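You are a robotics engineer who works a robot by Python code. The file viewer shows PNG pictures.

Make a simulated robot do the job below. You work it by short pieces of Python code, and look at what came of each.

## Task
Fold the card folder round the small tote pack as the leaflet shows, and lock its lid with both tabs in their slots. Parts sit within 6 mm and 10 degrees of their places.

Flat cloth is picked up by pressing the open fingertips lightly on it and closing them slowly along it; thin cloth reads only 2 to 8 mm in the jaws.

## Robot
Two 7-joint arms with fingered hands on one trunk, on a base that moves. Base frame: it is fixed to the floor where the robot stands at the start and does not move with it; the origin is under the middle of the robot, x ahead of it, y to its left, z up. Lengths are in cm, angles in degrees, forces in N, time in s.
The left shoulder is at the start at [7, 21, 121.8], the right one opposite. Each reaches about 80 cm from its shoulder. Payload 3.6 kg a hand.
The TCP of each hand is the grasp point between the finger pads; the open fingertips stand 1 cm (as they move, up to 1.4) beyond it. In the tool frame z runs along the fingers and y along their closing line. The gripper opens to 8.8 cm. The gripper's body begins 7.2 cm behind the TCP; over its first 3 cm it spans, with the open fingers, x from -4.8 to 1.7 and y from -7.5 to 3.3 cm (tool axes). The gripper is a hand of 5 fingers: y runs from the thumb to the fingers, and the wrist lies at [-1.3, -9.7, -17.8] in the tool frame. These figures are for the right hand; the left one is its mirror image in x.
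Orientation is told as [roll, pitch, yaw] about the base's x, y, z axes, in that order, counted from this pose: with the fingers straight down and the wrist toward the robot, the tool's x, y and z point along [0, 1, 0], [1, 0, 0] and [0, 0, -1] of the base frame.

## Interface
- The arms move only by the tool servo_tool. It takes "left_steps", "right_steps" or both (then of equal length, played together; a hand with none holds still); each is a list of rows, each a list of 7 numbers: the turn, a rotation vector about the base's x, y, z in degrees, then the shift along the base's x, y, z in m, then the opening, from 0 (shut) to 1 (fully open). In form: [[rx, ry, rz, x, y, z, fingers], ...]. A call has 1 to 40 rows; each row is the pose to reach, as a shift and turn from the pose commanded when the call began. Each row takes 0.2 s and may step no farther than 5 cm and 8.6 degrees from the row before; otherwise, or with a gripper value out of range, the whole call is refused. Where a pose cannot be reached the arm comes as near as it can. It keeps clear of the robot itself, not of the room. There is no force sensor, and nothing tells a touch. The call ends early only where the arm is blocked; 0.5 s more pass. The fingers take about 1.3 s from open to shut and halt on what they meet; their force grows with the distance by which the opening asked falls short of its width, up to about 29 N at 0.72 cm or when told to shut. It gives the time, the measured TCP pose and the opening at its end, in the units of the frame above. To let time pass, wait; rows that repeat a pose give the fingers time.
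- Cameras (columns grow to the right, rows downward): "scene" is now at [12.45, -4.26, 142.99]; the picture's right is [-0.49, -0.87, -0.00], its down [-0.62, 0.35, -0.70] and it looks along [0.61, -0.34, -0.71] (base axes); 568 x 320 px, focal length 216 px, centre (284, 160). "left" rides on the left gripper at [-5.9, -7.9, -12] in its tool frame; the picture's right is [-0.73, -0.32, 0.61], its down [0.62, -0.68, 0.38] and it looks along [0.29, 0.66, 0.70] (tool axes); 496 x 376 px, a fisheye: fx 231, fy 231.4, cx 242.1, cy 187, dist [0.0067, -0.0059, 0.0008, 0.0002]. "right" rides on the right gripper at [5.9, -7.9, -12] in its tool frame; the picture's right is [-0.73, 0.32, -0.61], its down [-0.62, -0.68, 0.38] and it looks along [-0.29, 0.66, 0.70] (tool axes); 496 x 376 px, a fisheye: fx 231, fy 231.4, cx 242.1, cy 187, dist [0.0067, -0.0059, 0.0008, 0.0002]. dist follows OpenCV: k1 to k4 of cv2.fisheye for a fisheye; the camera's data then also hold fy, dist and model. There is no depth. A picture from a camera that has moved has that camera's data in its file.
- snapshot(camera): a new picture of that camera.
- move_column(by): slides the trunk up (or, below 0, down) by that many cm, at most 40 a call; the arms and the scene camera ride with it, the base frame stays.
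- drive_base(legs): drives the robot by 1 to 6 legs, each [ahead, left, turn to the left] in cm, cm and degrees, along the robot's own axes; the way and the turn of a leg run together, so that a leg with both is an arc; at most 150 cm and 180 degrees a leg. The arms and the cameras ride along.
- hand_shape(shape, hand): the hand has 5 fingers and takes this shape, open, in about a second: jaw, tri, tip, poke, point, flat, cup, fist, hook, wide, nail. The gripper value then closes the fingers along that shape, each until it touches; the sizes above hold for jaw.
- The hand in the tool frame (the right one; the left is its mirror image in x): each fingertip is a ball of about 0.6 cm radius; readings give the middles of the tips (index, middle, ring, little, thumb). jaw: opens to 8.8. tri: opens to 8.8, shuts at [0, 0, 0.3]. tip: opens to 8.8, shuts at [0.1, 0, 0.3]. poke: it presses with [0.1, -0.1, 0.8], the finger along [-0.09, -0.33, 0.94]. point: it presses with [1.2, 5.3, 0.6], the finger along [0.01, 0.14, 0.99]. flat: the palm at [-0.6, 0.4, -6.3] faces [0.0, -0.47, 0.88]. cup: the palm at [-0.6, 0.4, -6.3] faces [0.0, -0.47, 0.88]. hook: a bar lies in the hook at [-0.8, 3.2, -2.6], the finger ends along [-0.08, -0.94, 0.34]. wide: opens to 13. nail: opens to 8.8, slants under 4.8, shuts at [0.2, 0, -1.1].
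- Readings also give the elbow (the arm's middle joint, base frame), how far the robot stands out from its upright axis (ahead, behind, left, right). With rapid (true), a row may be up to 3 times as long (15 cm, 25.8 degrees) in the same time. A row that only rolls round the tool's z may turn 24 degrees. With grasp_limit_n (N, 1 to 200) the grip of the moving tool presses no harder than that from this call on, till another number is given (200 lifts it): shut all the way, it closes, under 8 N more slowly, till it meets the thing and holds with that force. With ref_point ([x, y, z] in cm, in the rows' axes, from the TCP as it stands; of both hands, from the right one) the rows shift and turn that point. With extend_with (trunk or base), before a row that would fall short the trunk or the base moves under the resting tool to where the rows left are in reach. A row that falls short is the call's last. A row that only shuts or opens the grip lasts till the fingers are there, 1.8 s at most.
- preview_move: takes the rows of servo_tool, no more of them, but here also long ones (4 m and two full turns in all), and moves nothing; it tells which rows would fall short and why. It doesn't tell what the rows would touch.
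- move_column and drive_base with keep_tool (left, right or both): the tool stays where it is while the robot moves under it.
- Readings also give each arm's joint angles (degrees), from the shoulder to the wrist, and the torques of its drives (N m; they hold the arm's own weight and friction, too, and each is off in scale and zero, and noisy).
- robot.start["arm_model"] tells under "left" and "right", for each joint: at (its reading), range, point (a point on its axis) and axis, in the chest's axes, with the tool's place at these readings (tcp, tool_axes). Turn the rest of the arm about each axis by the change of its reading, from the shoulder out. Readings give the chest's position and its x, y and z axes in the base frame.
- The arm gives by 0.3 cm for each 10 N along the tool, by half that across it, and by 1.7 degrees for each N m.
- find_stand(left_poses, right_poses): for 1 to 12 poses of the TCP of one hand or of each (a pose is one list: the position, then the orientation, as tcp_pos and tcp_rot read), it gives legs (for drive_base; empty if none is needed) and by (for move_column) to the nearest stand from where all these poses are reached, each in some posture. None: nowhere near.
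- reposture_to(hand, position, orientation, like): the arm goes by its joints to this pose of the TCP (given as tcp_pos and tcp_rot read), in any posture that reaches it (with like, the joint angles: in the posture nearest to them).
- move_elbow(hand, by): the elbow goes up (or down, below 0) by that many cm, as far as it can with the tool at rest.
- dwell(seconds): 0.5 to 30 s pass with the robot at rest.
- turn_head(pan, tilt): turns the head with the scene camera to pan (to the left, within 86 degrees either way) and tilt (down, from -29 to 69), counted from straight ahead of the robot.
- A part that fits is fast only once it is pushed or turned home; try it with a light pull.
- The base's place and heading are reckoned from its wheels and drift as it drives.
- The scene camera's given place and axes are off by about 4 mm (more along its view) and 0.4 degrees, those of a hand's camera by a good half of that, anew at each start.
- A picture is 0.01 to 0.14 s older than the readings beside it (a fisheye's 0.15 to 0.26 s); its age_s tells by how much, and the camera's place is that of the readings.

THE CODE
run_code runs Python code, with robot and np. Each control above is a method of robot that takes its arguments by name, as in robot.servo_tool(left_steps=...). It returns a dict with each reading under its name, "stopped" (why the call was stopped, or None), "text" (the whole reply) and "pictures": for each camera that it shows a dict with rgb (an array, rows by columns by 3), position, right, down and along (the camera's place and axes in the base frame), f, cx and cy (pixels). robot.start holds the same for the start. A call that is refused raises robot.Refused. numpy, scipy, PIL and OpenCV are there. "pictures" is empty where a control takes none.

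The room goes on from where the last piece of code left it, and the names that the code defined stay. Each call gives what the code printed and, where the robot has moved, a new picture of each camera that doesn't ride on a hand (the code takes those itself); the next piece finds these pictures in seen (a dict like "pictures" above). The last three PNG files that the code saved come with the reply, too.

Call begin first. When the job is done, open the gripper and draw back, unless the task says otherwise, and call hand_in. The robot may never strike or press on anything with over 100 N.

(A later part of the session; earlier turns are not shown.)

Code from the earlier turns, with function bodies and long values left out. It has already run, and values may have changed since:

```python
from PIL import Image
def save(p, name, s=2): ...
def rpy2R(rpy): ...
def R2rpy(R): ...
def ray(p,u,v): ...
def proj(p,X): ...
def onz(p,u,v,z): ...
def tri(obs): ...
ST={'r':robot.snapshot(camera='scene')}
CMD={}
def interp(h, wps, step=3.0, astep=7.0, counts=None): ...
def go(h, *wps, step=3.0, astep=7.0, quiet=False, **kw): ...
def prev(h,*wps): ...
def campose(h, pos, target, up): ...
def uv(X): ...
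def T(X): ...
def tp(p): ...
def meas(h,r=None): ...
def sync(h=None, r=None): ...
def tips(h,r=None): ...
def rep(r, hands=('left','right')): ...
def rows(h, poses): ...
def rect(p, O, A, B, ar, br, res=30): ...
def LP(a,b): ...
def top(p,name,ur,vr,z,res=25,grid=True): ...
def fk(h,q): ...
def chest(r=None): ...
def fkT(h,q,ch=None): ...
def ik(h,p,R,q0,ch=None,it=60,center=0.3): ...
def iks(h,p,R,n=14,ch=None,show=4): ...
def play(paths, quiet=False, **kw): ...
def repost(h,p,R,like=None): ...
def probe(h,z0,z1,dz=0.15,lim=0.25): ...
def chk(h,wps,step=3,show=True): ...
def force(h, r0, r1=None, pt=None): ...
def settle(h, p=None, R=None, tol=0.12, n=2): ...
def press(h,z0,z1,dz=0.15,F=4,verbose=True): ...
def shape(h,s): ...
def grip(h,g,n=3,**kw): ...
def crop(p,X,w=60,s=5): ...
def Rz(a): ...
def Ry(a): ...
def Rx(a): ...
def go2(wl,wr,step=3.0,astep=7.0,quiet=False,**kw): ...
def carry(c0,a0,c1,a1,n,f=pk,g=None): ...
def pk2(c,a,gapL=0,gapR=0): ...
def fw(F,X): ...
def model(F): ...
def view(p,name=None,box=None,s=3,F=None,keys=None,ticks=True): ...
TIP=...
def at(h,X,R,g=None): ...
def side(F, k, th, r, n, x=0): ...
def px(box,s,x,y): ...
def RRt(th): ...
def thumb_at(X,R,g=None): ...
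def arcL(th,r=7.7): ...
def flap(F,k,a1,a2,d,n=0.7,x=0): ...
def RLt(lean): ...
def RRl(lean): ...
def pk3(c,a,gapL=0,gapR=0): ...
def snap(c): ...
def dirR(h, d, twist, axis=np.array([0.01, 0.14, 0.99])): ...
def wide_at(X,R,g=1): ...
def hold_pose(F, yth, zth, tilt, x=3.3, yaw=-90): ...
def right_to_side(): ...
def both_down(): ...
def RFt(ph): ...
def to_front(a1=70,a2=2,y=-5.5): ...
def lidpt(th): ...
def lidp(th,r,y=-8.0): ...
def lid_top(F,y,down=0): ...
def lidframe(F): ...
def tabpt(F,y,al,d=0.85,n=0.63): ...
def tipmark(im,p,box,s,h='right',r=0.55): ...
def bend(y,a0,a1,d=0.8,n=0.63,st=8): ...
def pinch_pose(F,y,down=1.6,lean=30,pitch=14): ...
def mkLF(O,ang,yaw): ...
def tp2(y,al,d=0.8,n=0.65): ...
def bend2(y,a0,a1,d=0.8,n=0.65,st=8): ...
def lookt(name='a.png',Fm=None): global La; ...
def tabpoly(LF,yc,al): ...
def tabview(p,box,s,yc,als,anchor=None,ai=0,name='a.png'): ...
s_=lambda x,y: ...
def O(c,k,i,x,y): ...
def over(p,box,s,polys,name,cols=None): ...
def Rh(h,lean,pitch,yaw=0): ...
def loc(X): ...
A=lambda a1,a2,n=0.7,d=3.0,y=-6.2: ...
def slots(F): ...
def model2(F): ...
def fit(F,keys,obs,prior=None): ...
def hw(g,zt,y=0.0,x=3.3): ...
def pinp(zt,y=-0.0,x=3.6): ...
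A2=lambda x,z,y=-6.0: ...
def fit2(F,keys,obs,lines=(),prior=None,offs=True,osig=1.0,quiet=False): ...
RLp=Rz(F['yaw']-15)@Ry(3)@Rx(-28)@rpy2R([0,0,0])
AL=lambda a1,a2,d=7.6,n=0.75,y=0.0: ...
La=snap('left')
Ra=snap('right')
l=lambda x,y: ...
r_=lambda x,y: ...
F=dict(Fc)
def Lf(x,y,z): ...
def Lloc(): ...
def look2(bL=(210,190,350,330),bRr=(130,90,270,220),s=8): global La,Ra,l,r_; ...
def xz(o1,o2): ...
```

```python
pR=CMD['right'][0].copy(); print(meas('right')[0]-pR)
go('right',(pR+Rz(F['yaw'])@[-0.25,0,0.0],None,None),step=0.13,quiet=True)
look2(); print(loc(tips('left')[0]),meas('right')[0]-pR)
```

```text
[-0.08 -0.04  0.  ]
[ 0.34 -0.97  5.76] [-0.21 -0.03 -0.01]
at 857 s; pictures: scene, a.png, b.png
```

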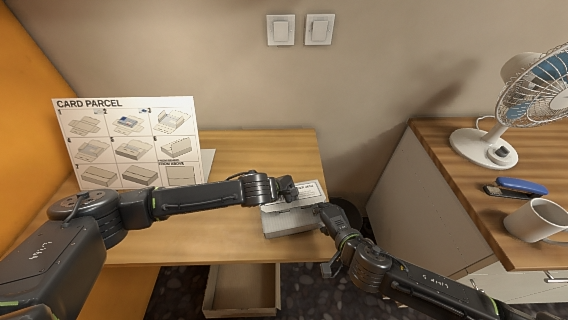

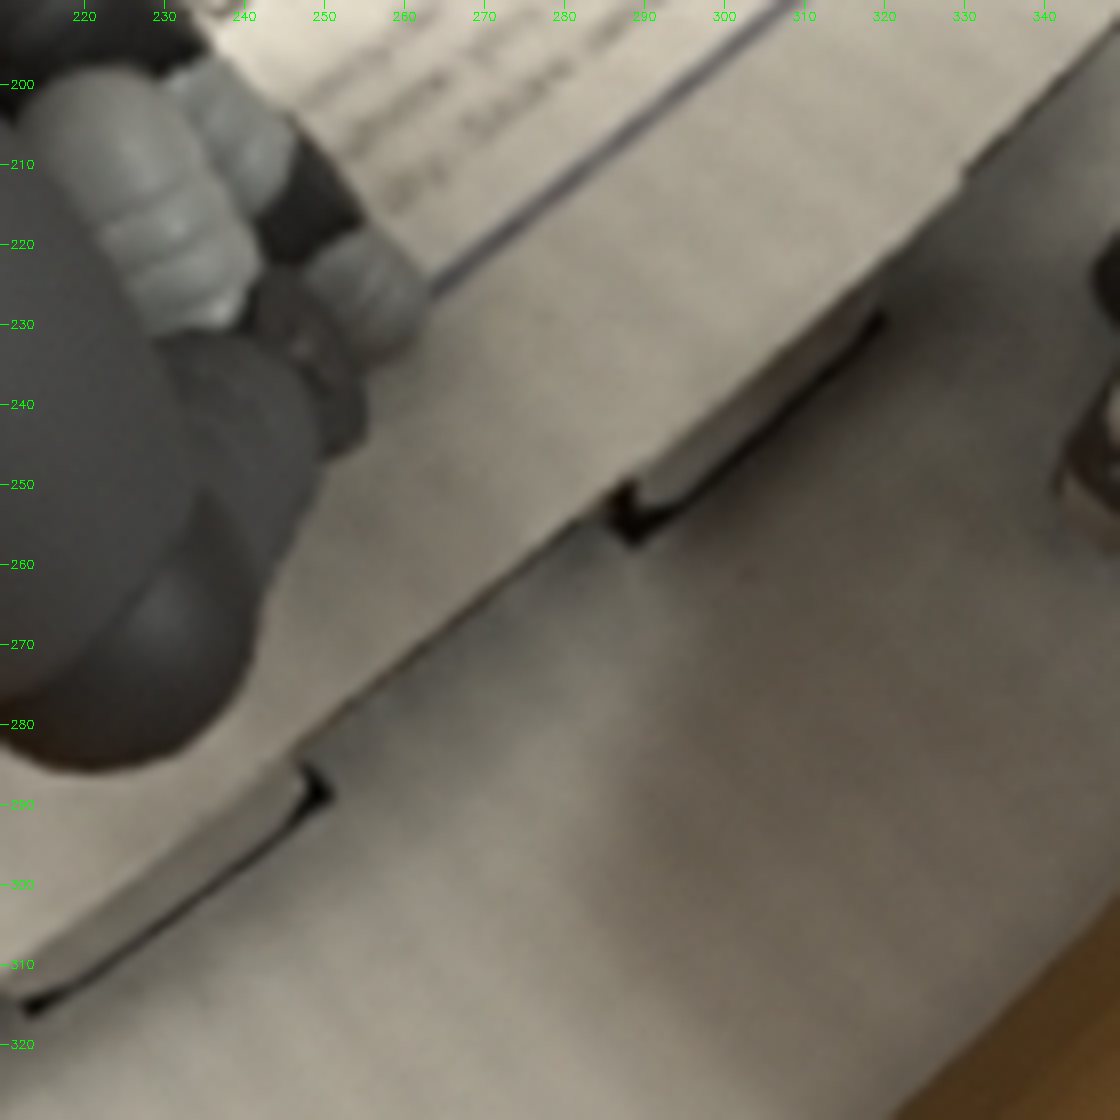

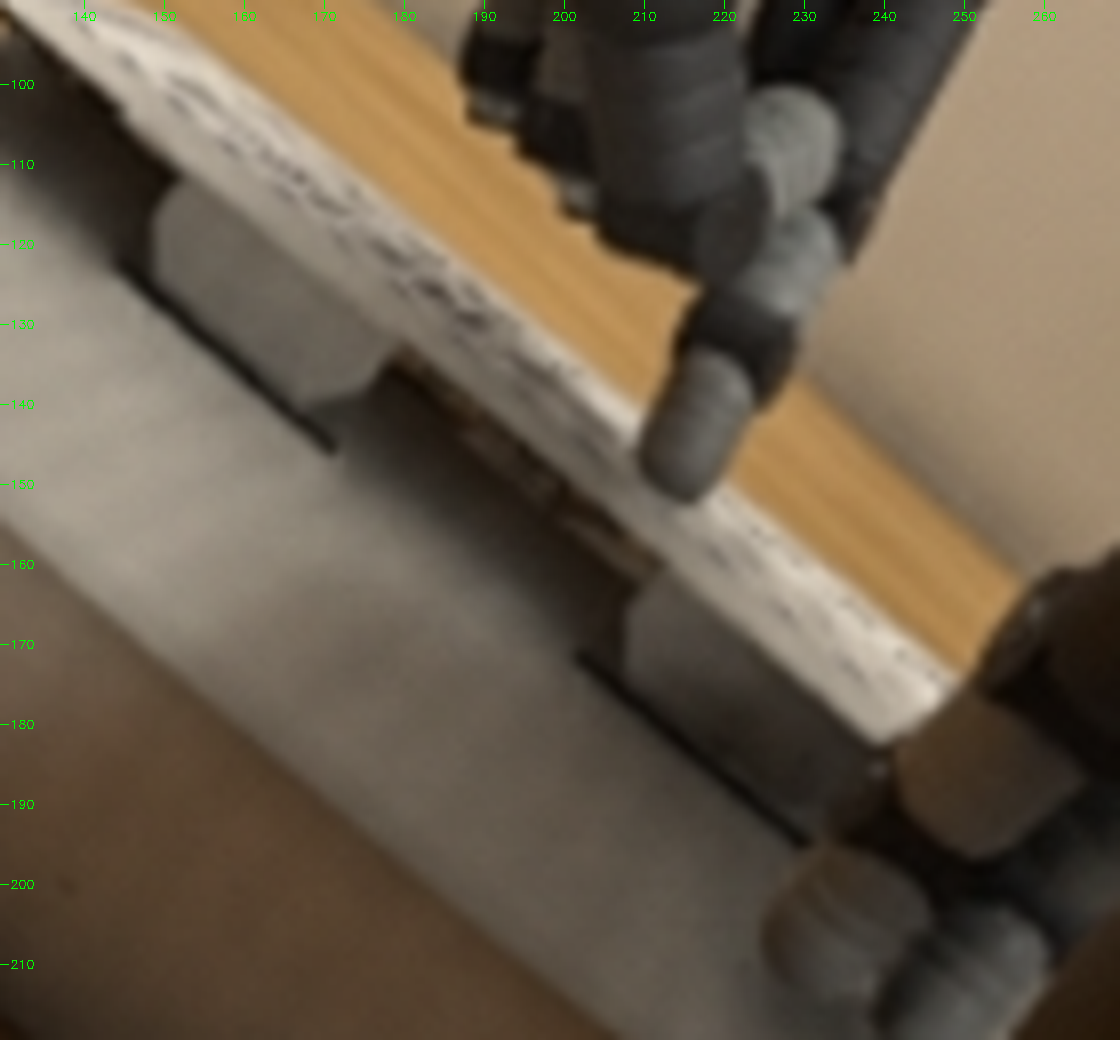

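```python
rL0=ST['r']
go('left',Lf(0.45,-1.1,5.55),Lf(0.5,-1.1,5.35),step=0.1,quiet=True)
look2(); print(loc(tips('left')[0]),force('left',rL0))
```

```text
[ 0.58 -1.23  5.25] [-0.77 -0.    0.59]
at 859 s; pictures: scene, a.png, b.png
```

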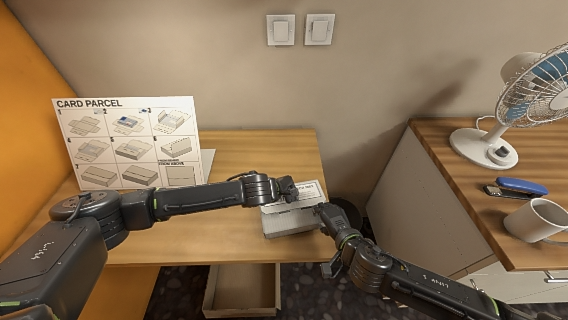

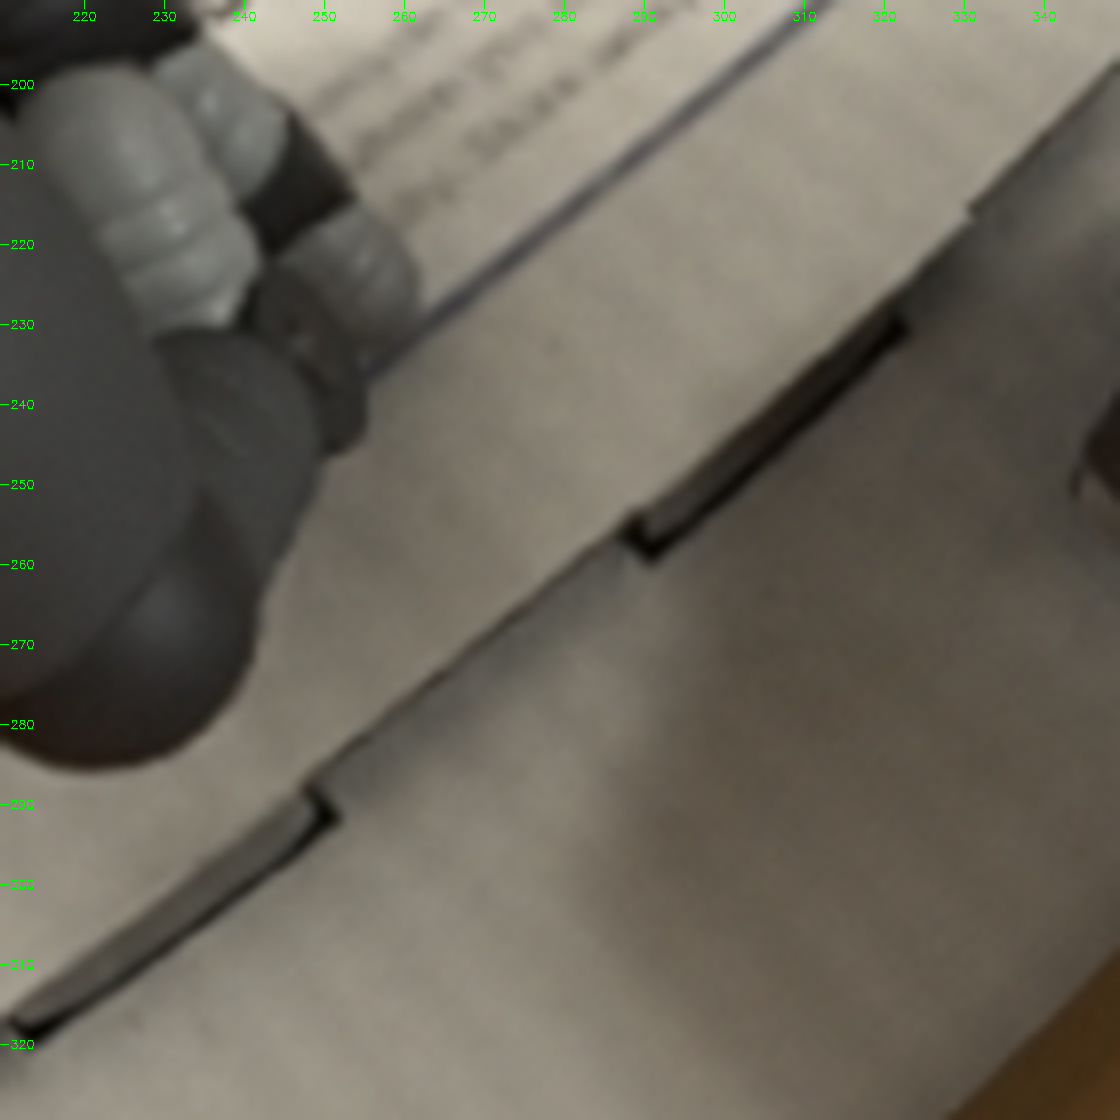

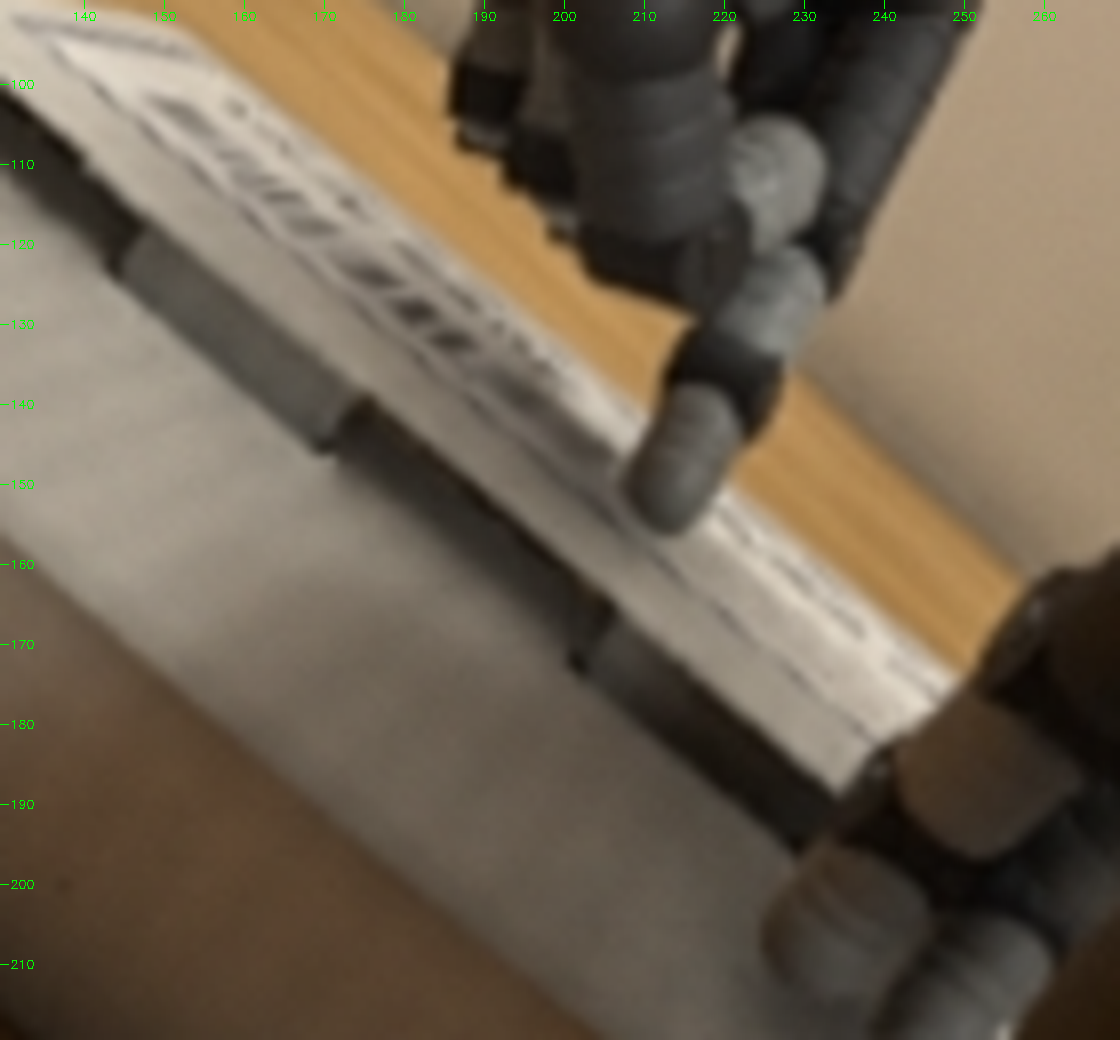

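```python
for z in (5.15,4.95,4.8,4.65):
    go('left',Lf(0.45,-1.0,z),step=0.1,quiet=True); f=force('left',rL0); print(z,loc(meas('left')[0]+RLp@TIP[('left','poke')]),f)
    if f[2]>6: break
look2()
```

```text
5.15 [ 0.46 -0.88  5.15] [-0.73  0.34  1.44]
4.95 [ 0.39 -0.94  5.14] [-0.63  0.05  2.6 ]
4.8 [ 0.38 -0.95  5.09] [-0.97  0.83  5.42]
4.65 [ 0.41 -1.02  5.02] [-0.87  0.59  7.32]
at 864 s; pictures: scene, a.png, b.png
```

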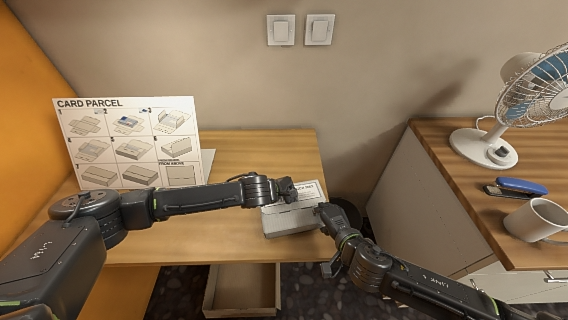

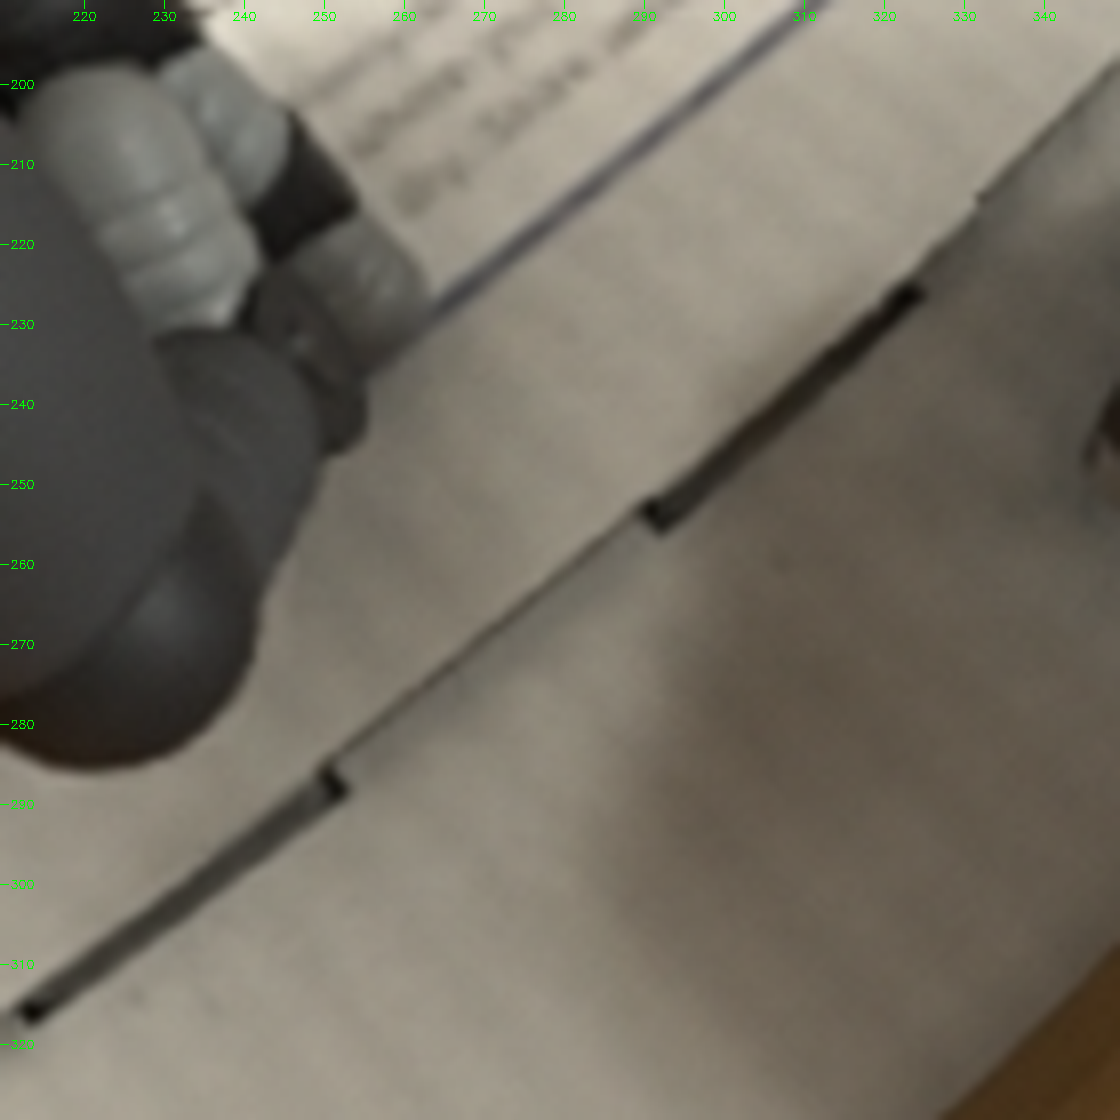

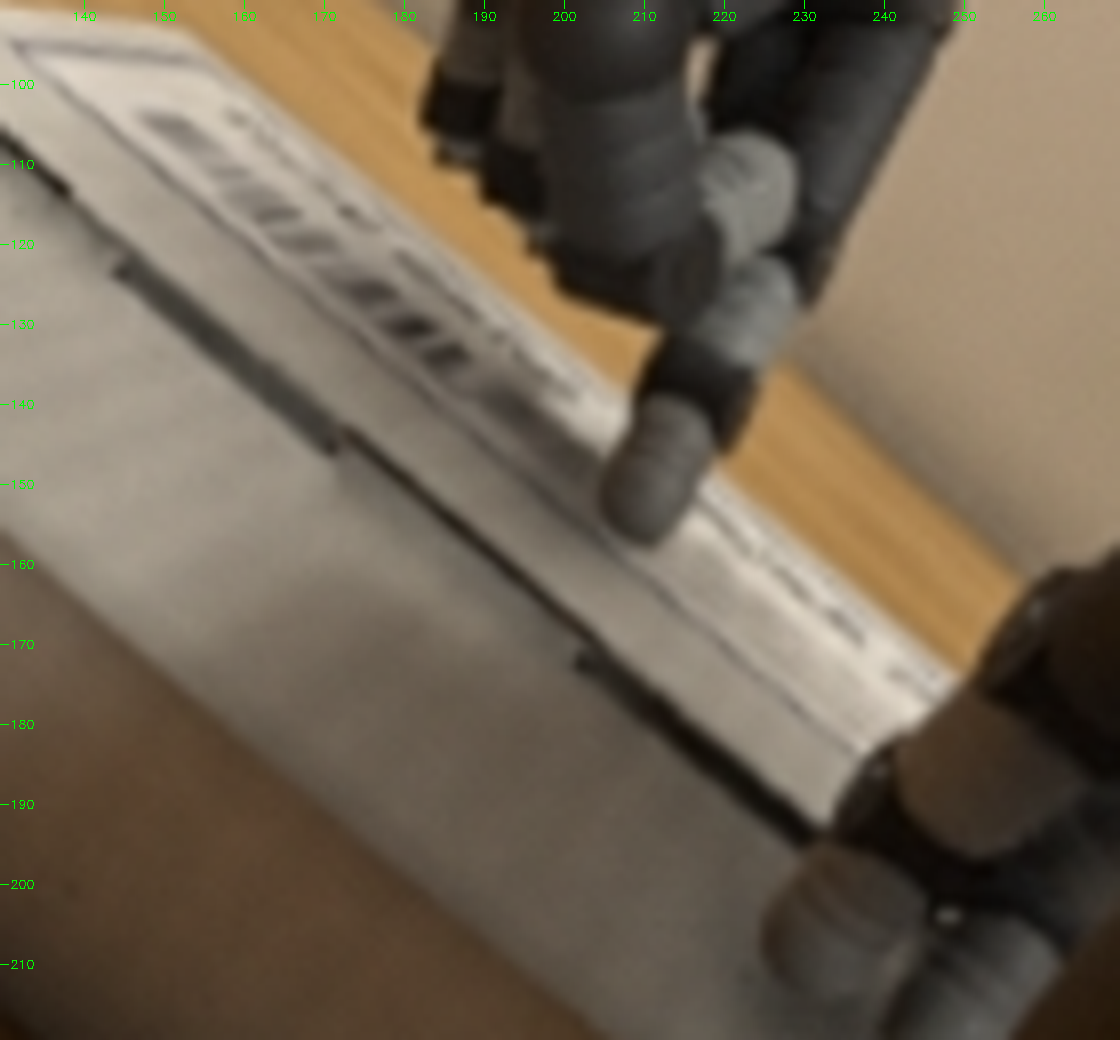

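```python
pR=CMD['right'][0].copy(); Rf=Rz(F['yaw'])
go('right',(pR+Rf@[-0.15,0,0.5],None,None),step=0.15,quiet=True)
go('right',(pR+Rf@[-1.0,0,2.0],None,None),step=0.5,quiet=True)
look2(bRr=(110,110,270,270),s=7); print(loc(meas('left')[0]+RLp@TIP[('left','poke')]),force('left',rL0))
```

```text
[ 0.29 -1.04  5.02] [-2.26  0.87  7.78]
at 867 s; pictures: scene, a.png, b.png
```

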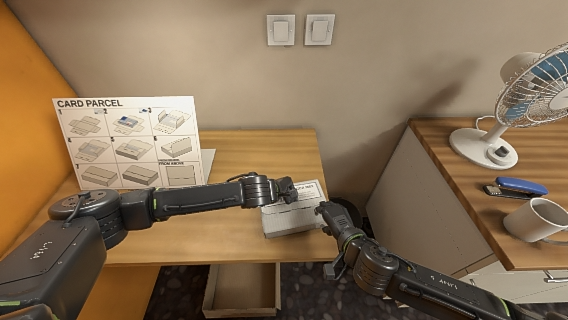

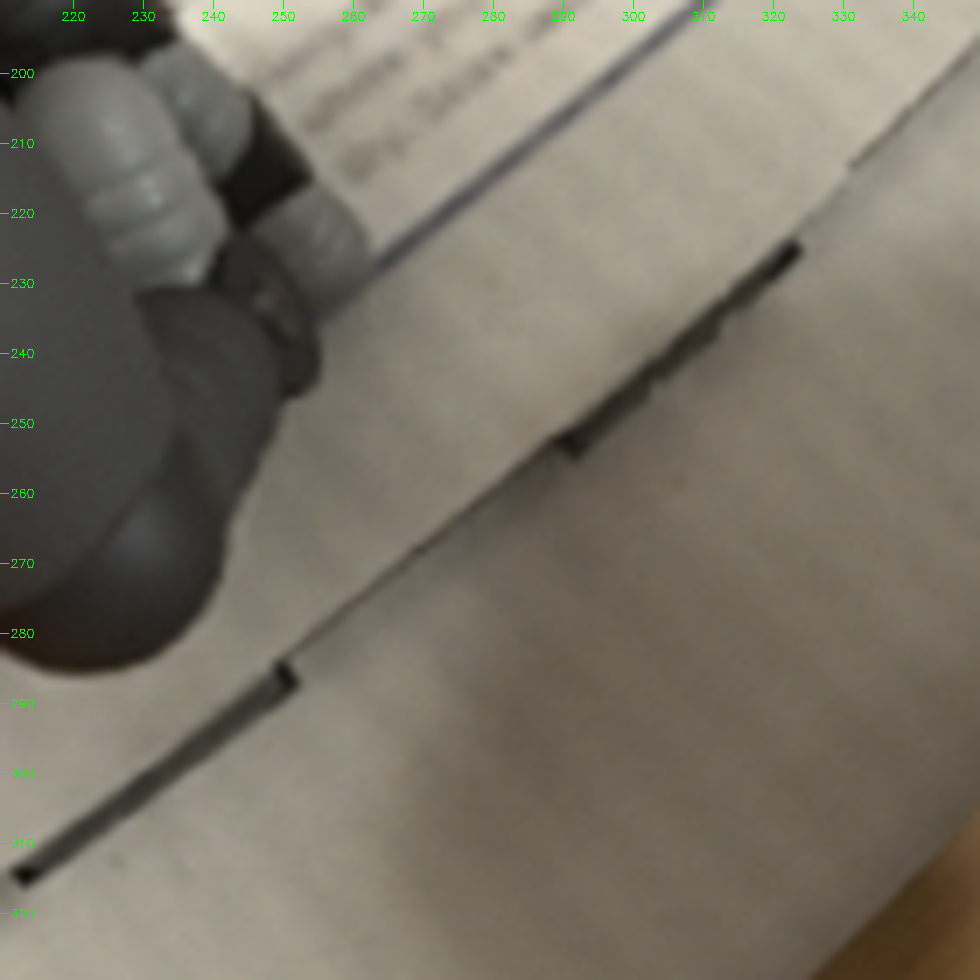

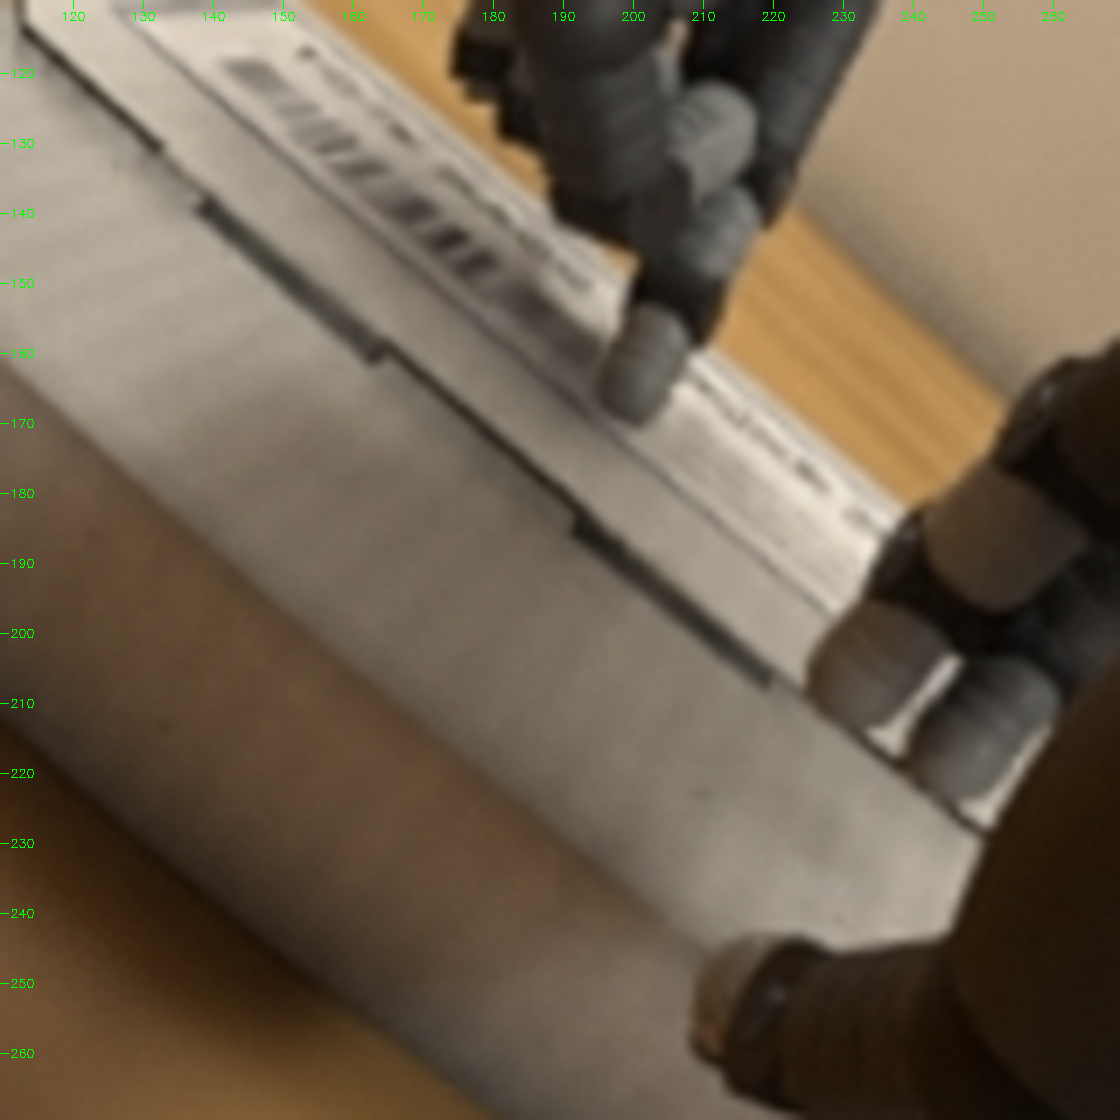

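```python
Rv=Rz(F['yaw']+35)@Ry(-15)@Rx(25)@rpy2R([0,0,0])
wv1=(fw(F,[-8,-10,9]),Rz(F['yaw']+20)@Ry(-22)@Rx(12)@rpy2R([0,0,0]),0.28); wv2=(fw(F,[-2,-17,7]),Rv,0.28)
print(chk('right',[wv1,wv2]))
go('right',wv1,wv2,quiet=True)
for z in (4.5,4.35):
    go('left',Lf(0.35,-1.0,z),step=0.1,quiet=True); f=force('left',rL0); print(z,loc(meas('left')[0]+RLp@TIP[('left','poke')]),f)
    if f[2]>12: break
robot.dwell(seconds=0.5)
La=snap('left'); Ra=snap('right'); Sa=snap('scene')
F.update(B1=90,B2=89,L1=83,L2=97,R1=85,R2=95)
view(La,'a.png',(160,80,496,376),3,F); view(Ra,'b.png',(20,20,300,260),4); view(Sa,'c.png',(240,155,350,260),8)
```

```text
2 [ 64.65 -50.76  94.18] [ 12. -22.  31.] e 0.00 margin 17 [ 30.  70. -65. 127.  17. -22.  57.] elb [ 37. -85. 115.] wr [ 54. -63. 106.]
   6 [ 71.84 -56.53  92.18] [ 25. -15.  46.] e 0.00 margin 18 [  89.   56. -129.   88.    2.   31.   95.] elb [ 48. -81. 123.] wr [ 69. -72. 105.]
6.5300731887524535
4.5 [ 0.43 -0.98  4.75] [ 3.7  -0.76  5.01]
4.35 [ 0.3  -1.05  4.55] [1.16 0.51 4.39]
at 872 s; pictures: scene, a.png, b.png, c.png
```

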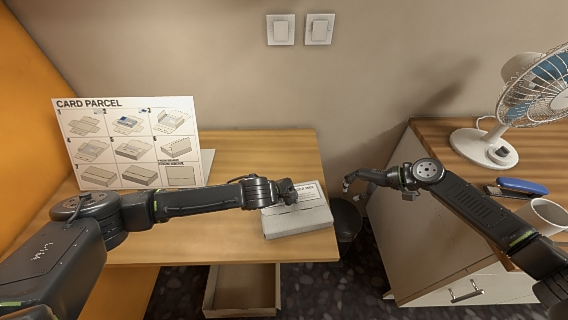

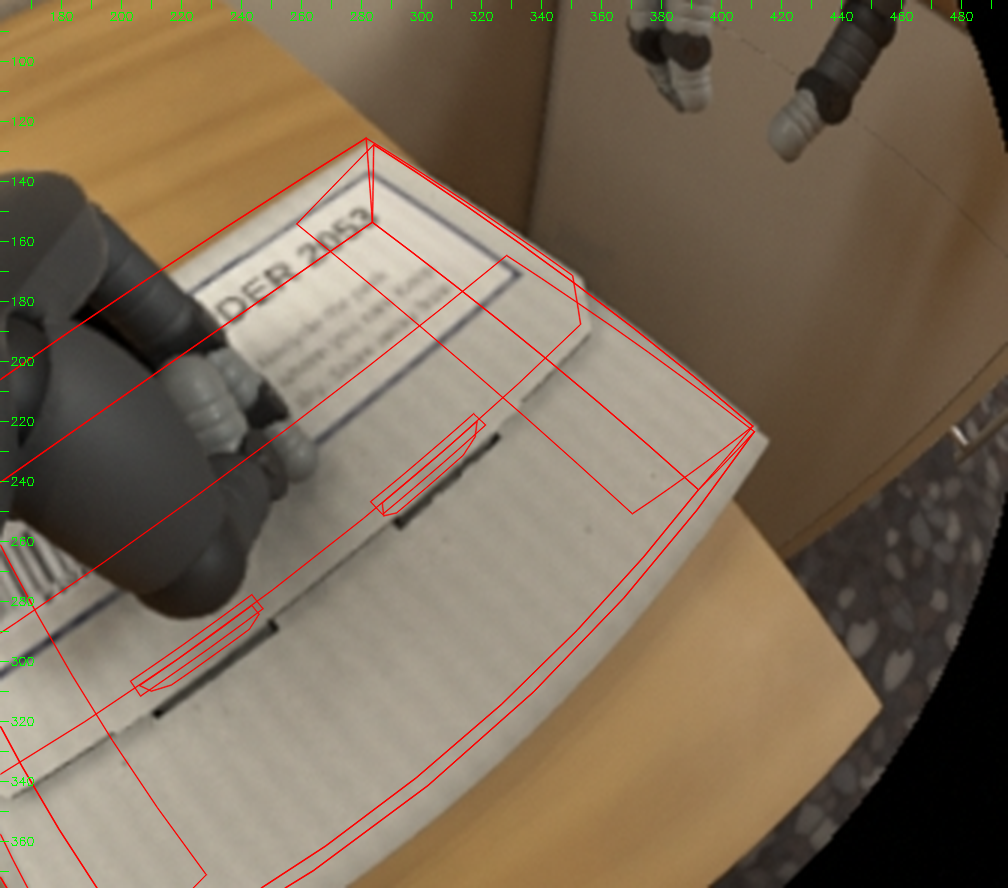

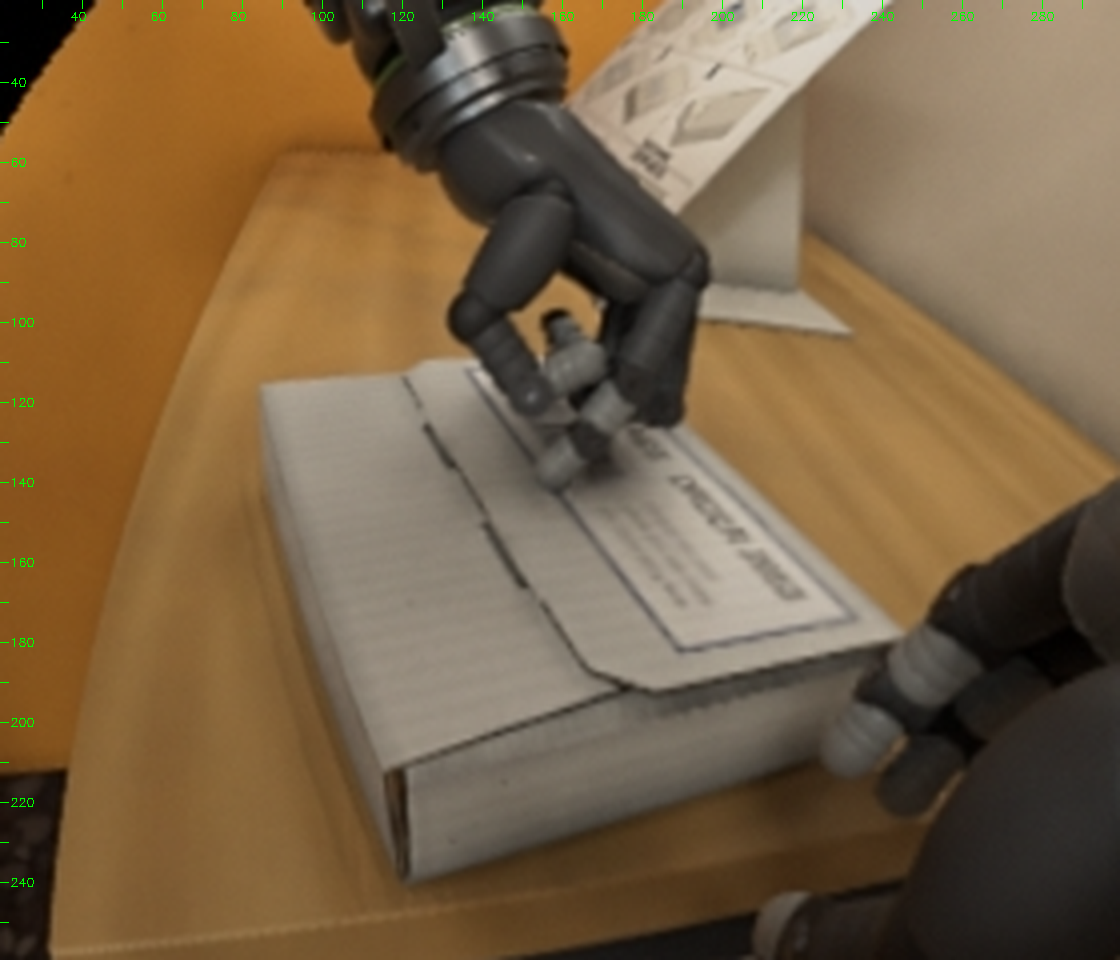

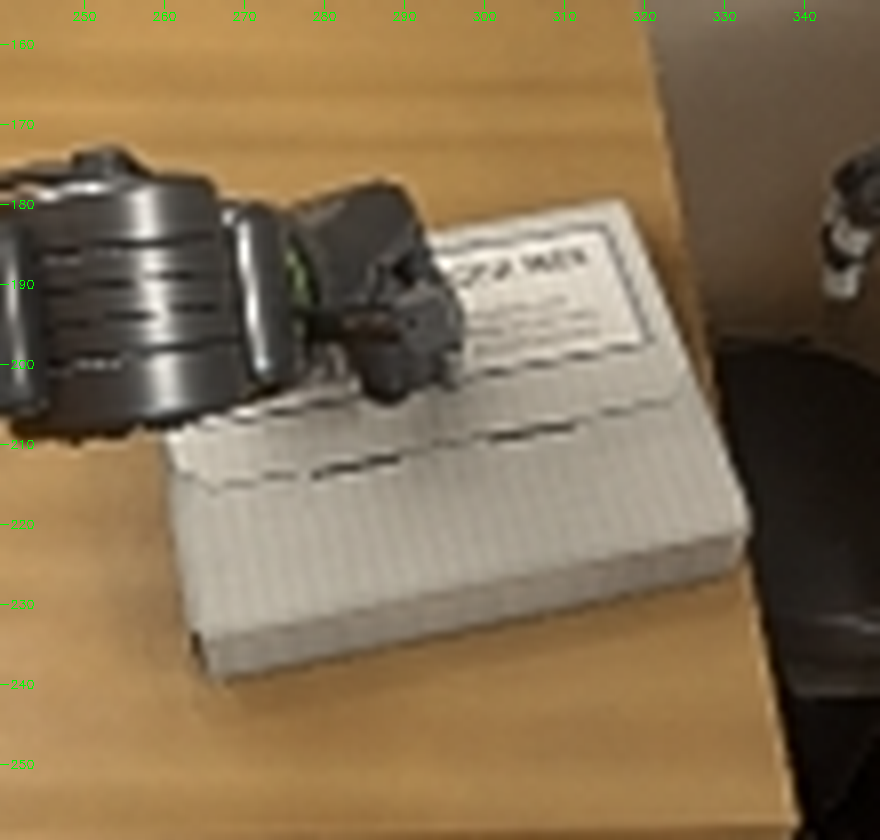

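```python
ims=[]
for z in (5.0,5.35,5.8):
    go('left',Lf(0.2,-1.0,z),step=0.12,quiet=True); robot.dwell(seconds=0.5)
    Ra=snap('right'); ims.append(view(Ra,None,(70,90,260,250),5)); print(z,loc(tips('left')[0]),force('left',rL0))
for n,im in zip('abc',ims): Image.fromarray(im).save(n+'.png')
```

```text
5.0 [-0.07 -1.01  5.  ] [-0.33 -0.96  0.43]
5.35 [ 0.48 -1.21  5.26] [-0.37 -0.07 -0.49]
5.8 [ 0.26 -1.07  5.8 ] [ 0.94 -1.81 -2.42]
at 877 s; pictures: scene, a.png, b.png, c.png
```

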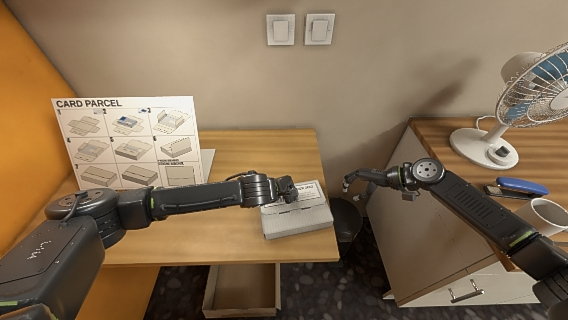

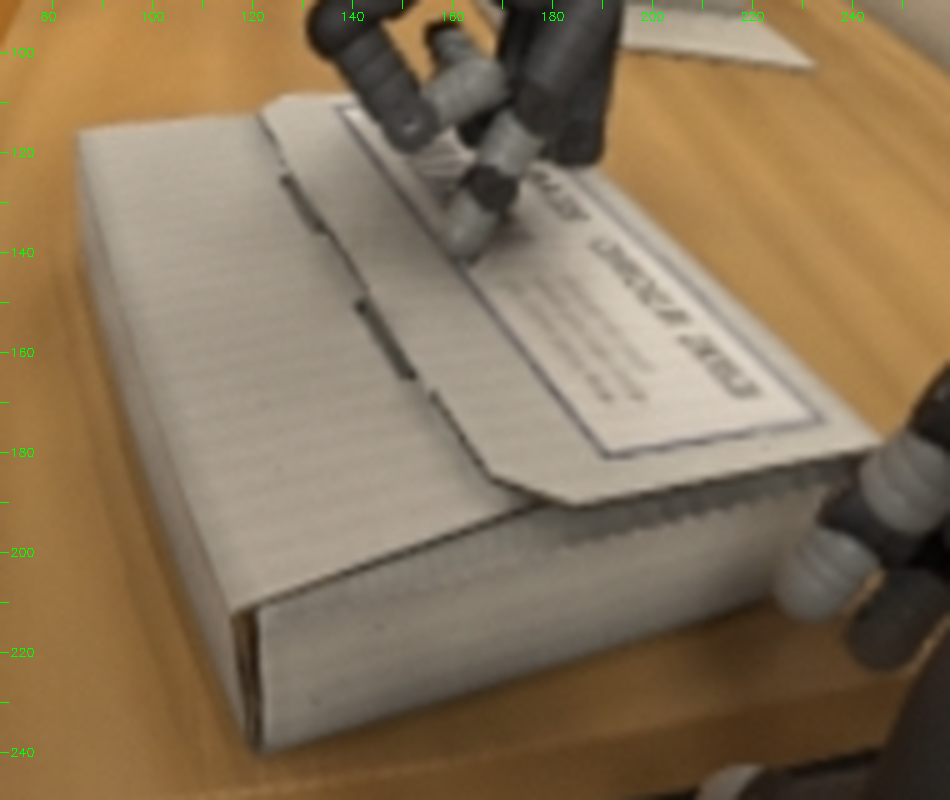

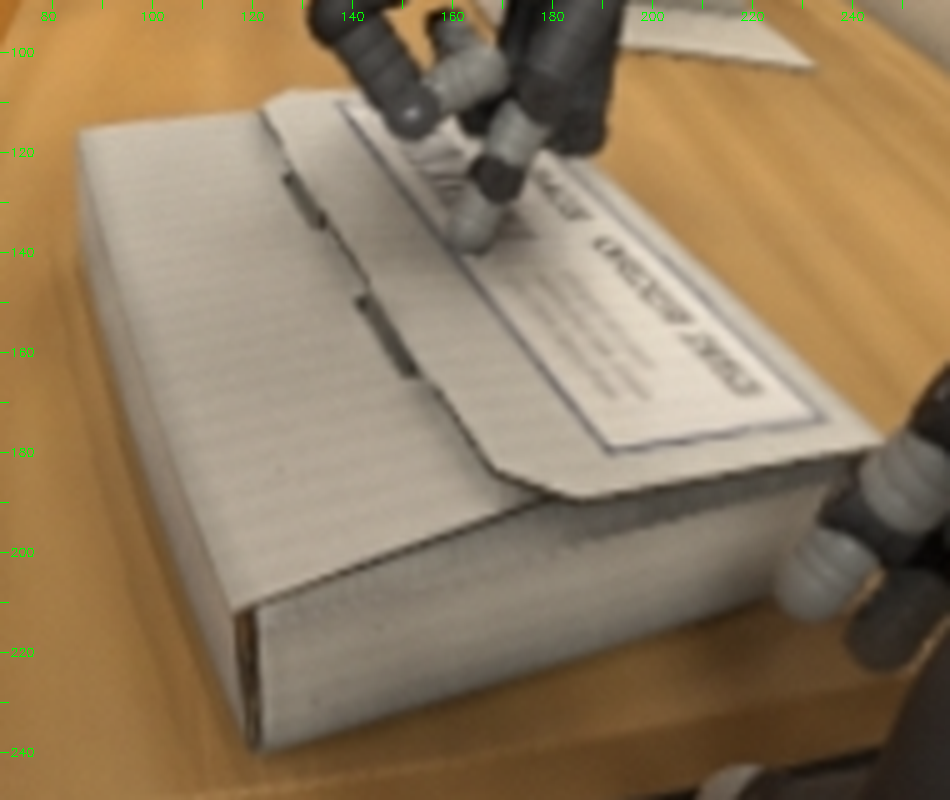

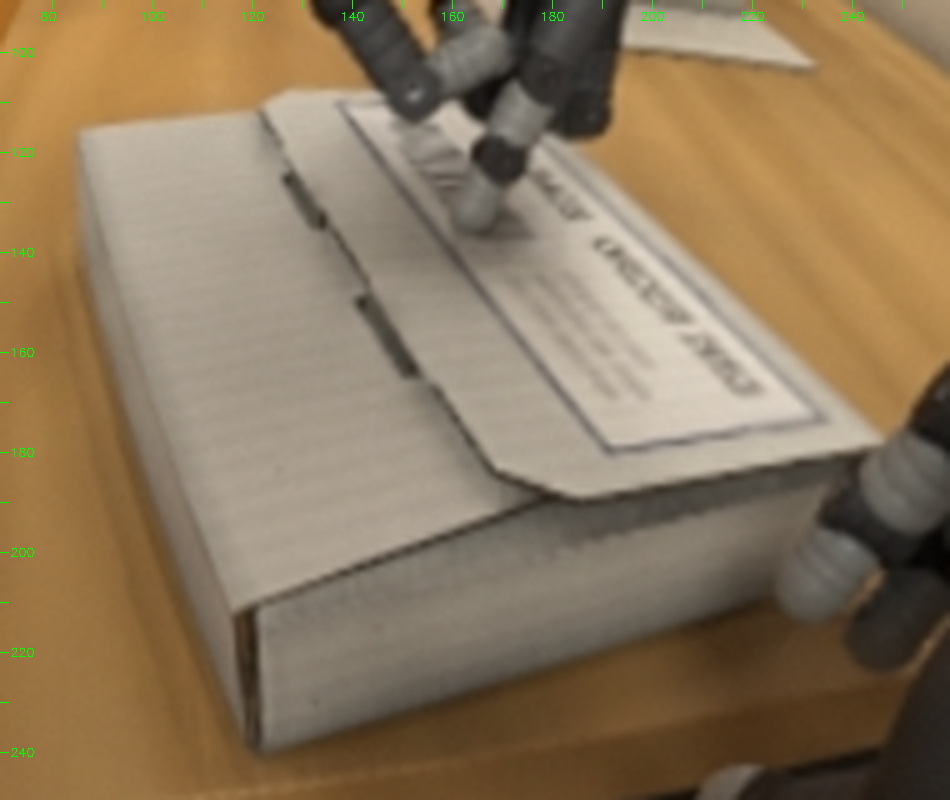

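```python
RvL=Rz(F['yaw']-45)@Ry(-15)@Rx(-25)@rpy2R([0,0,0])
wl1=(fw(F,[0,4,10]),RLp,None); wl2=(fw(F,[-1,17,7.5]),RvL,None)
print(chk('left',[wl1,wl2]))
go('left',wl1,wl2,quiet=True)
robot.dwell(seconds=5)
La=snap('left'); Ra=snap('right'); Sa=snap('scene')
b1=(220,60,476,280); b2=(60,80,280,260); b3=(245,165,345,250)
view(La,'a.png',b1,5); view(Ra,'b.png',b2,6); view(Sa,'c.png',b3,10)
```

```text
2 [ 69.91 -35.52  95.18] [-28.   3.  -6.] e 0.00 margin 25 [ 58.  40. -82. 116.  35. -56.  88.] elb [ 52.   2. 113.] wr [ 62. -25. 111.]
   7 [ 66.51 -22.93  92.68] [-25. -15. -34.] e 0.00 margin 30 [  65.   66. -101.  114.   79.   -8.   14.] elb [ 44.  12. 119.] wr [ 60.  -8. 105.]
25.346149275510008
at 884 s; pictures: scene, a.png, b.png, c.png
```

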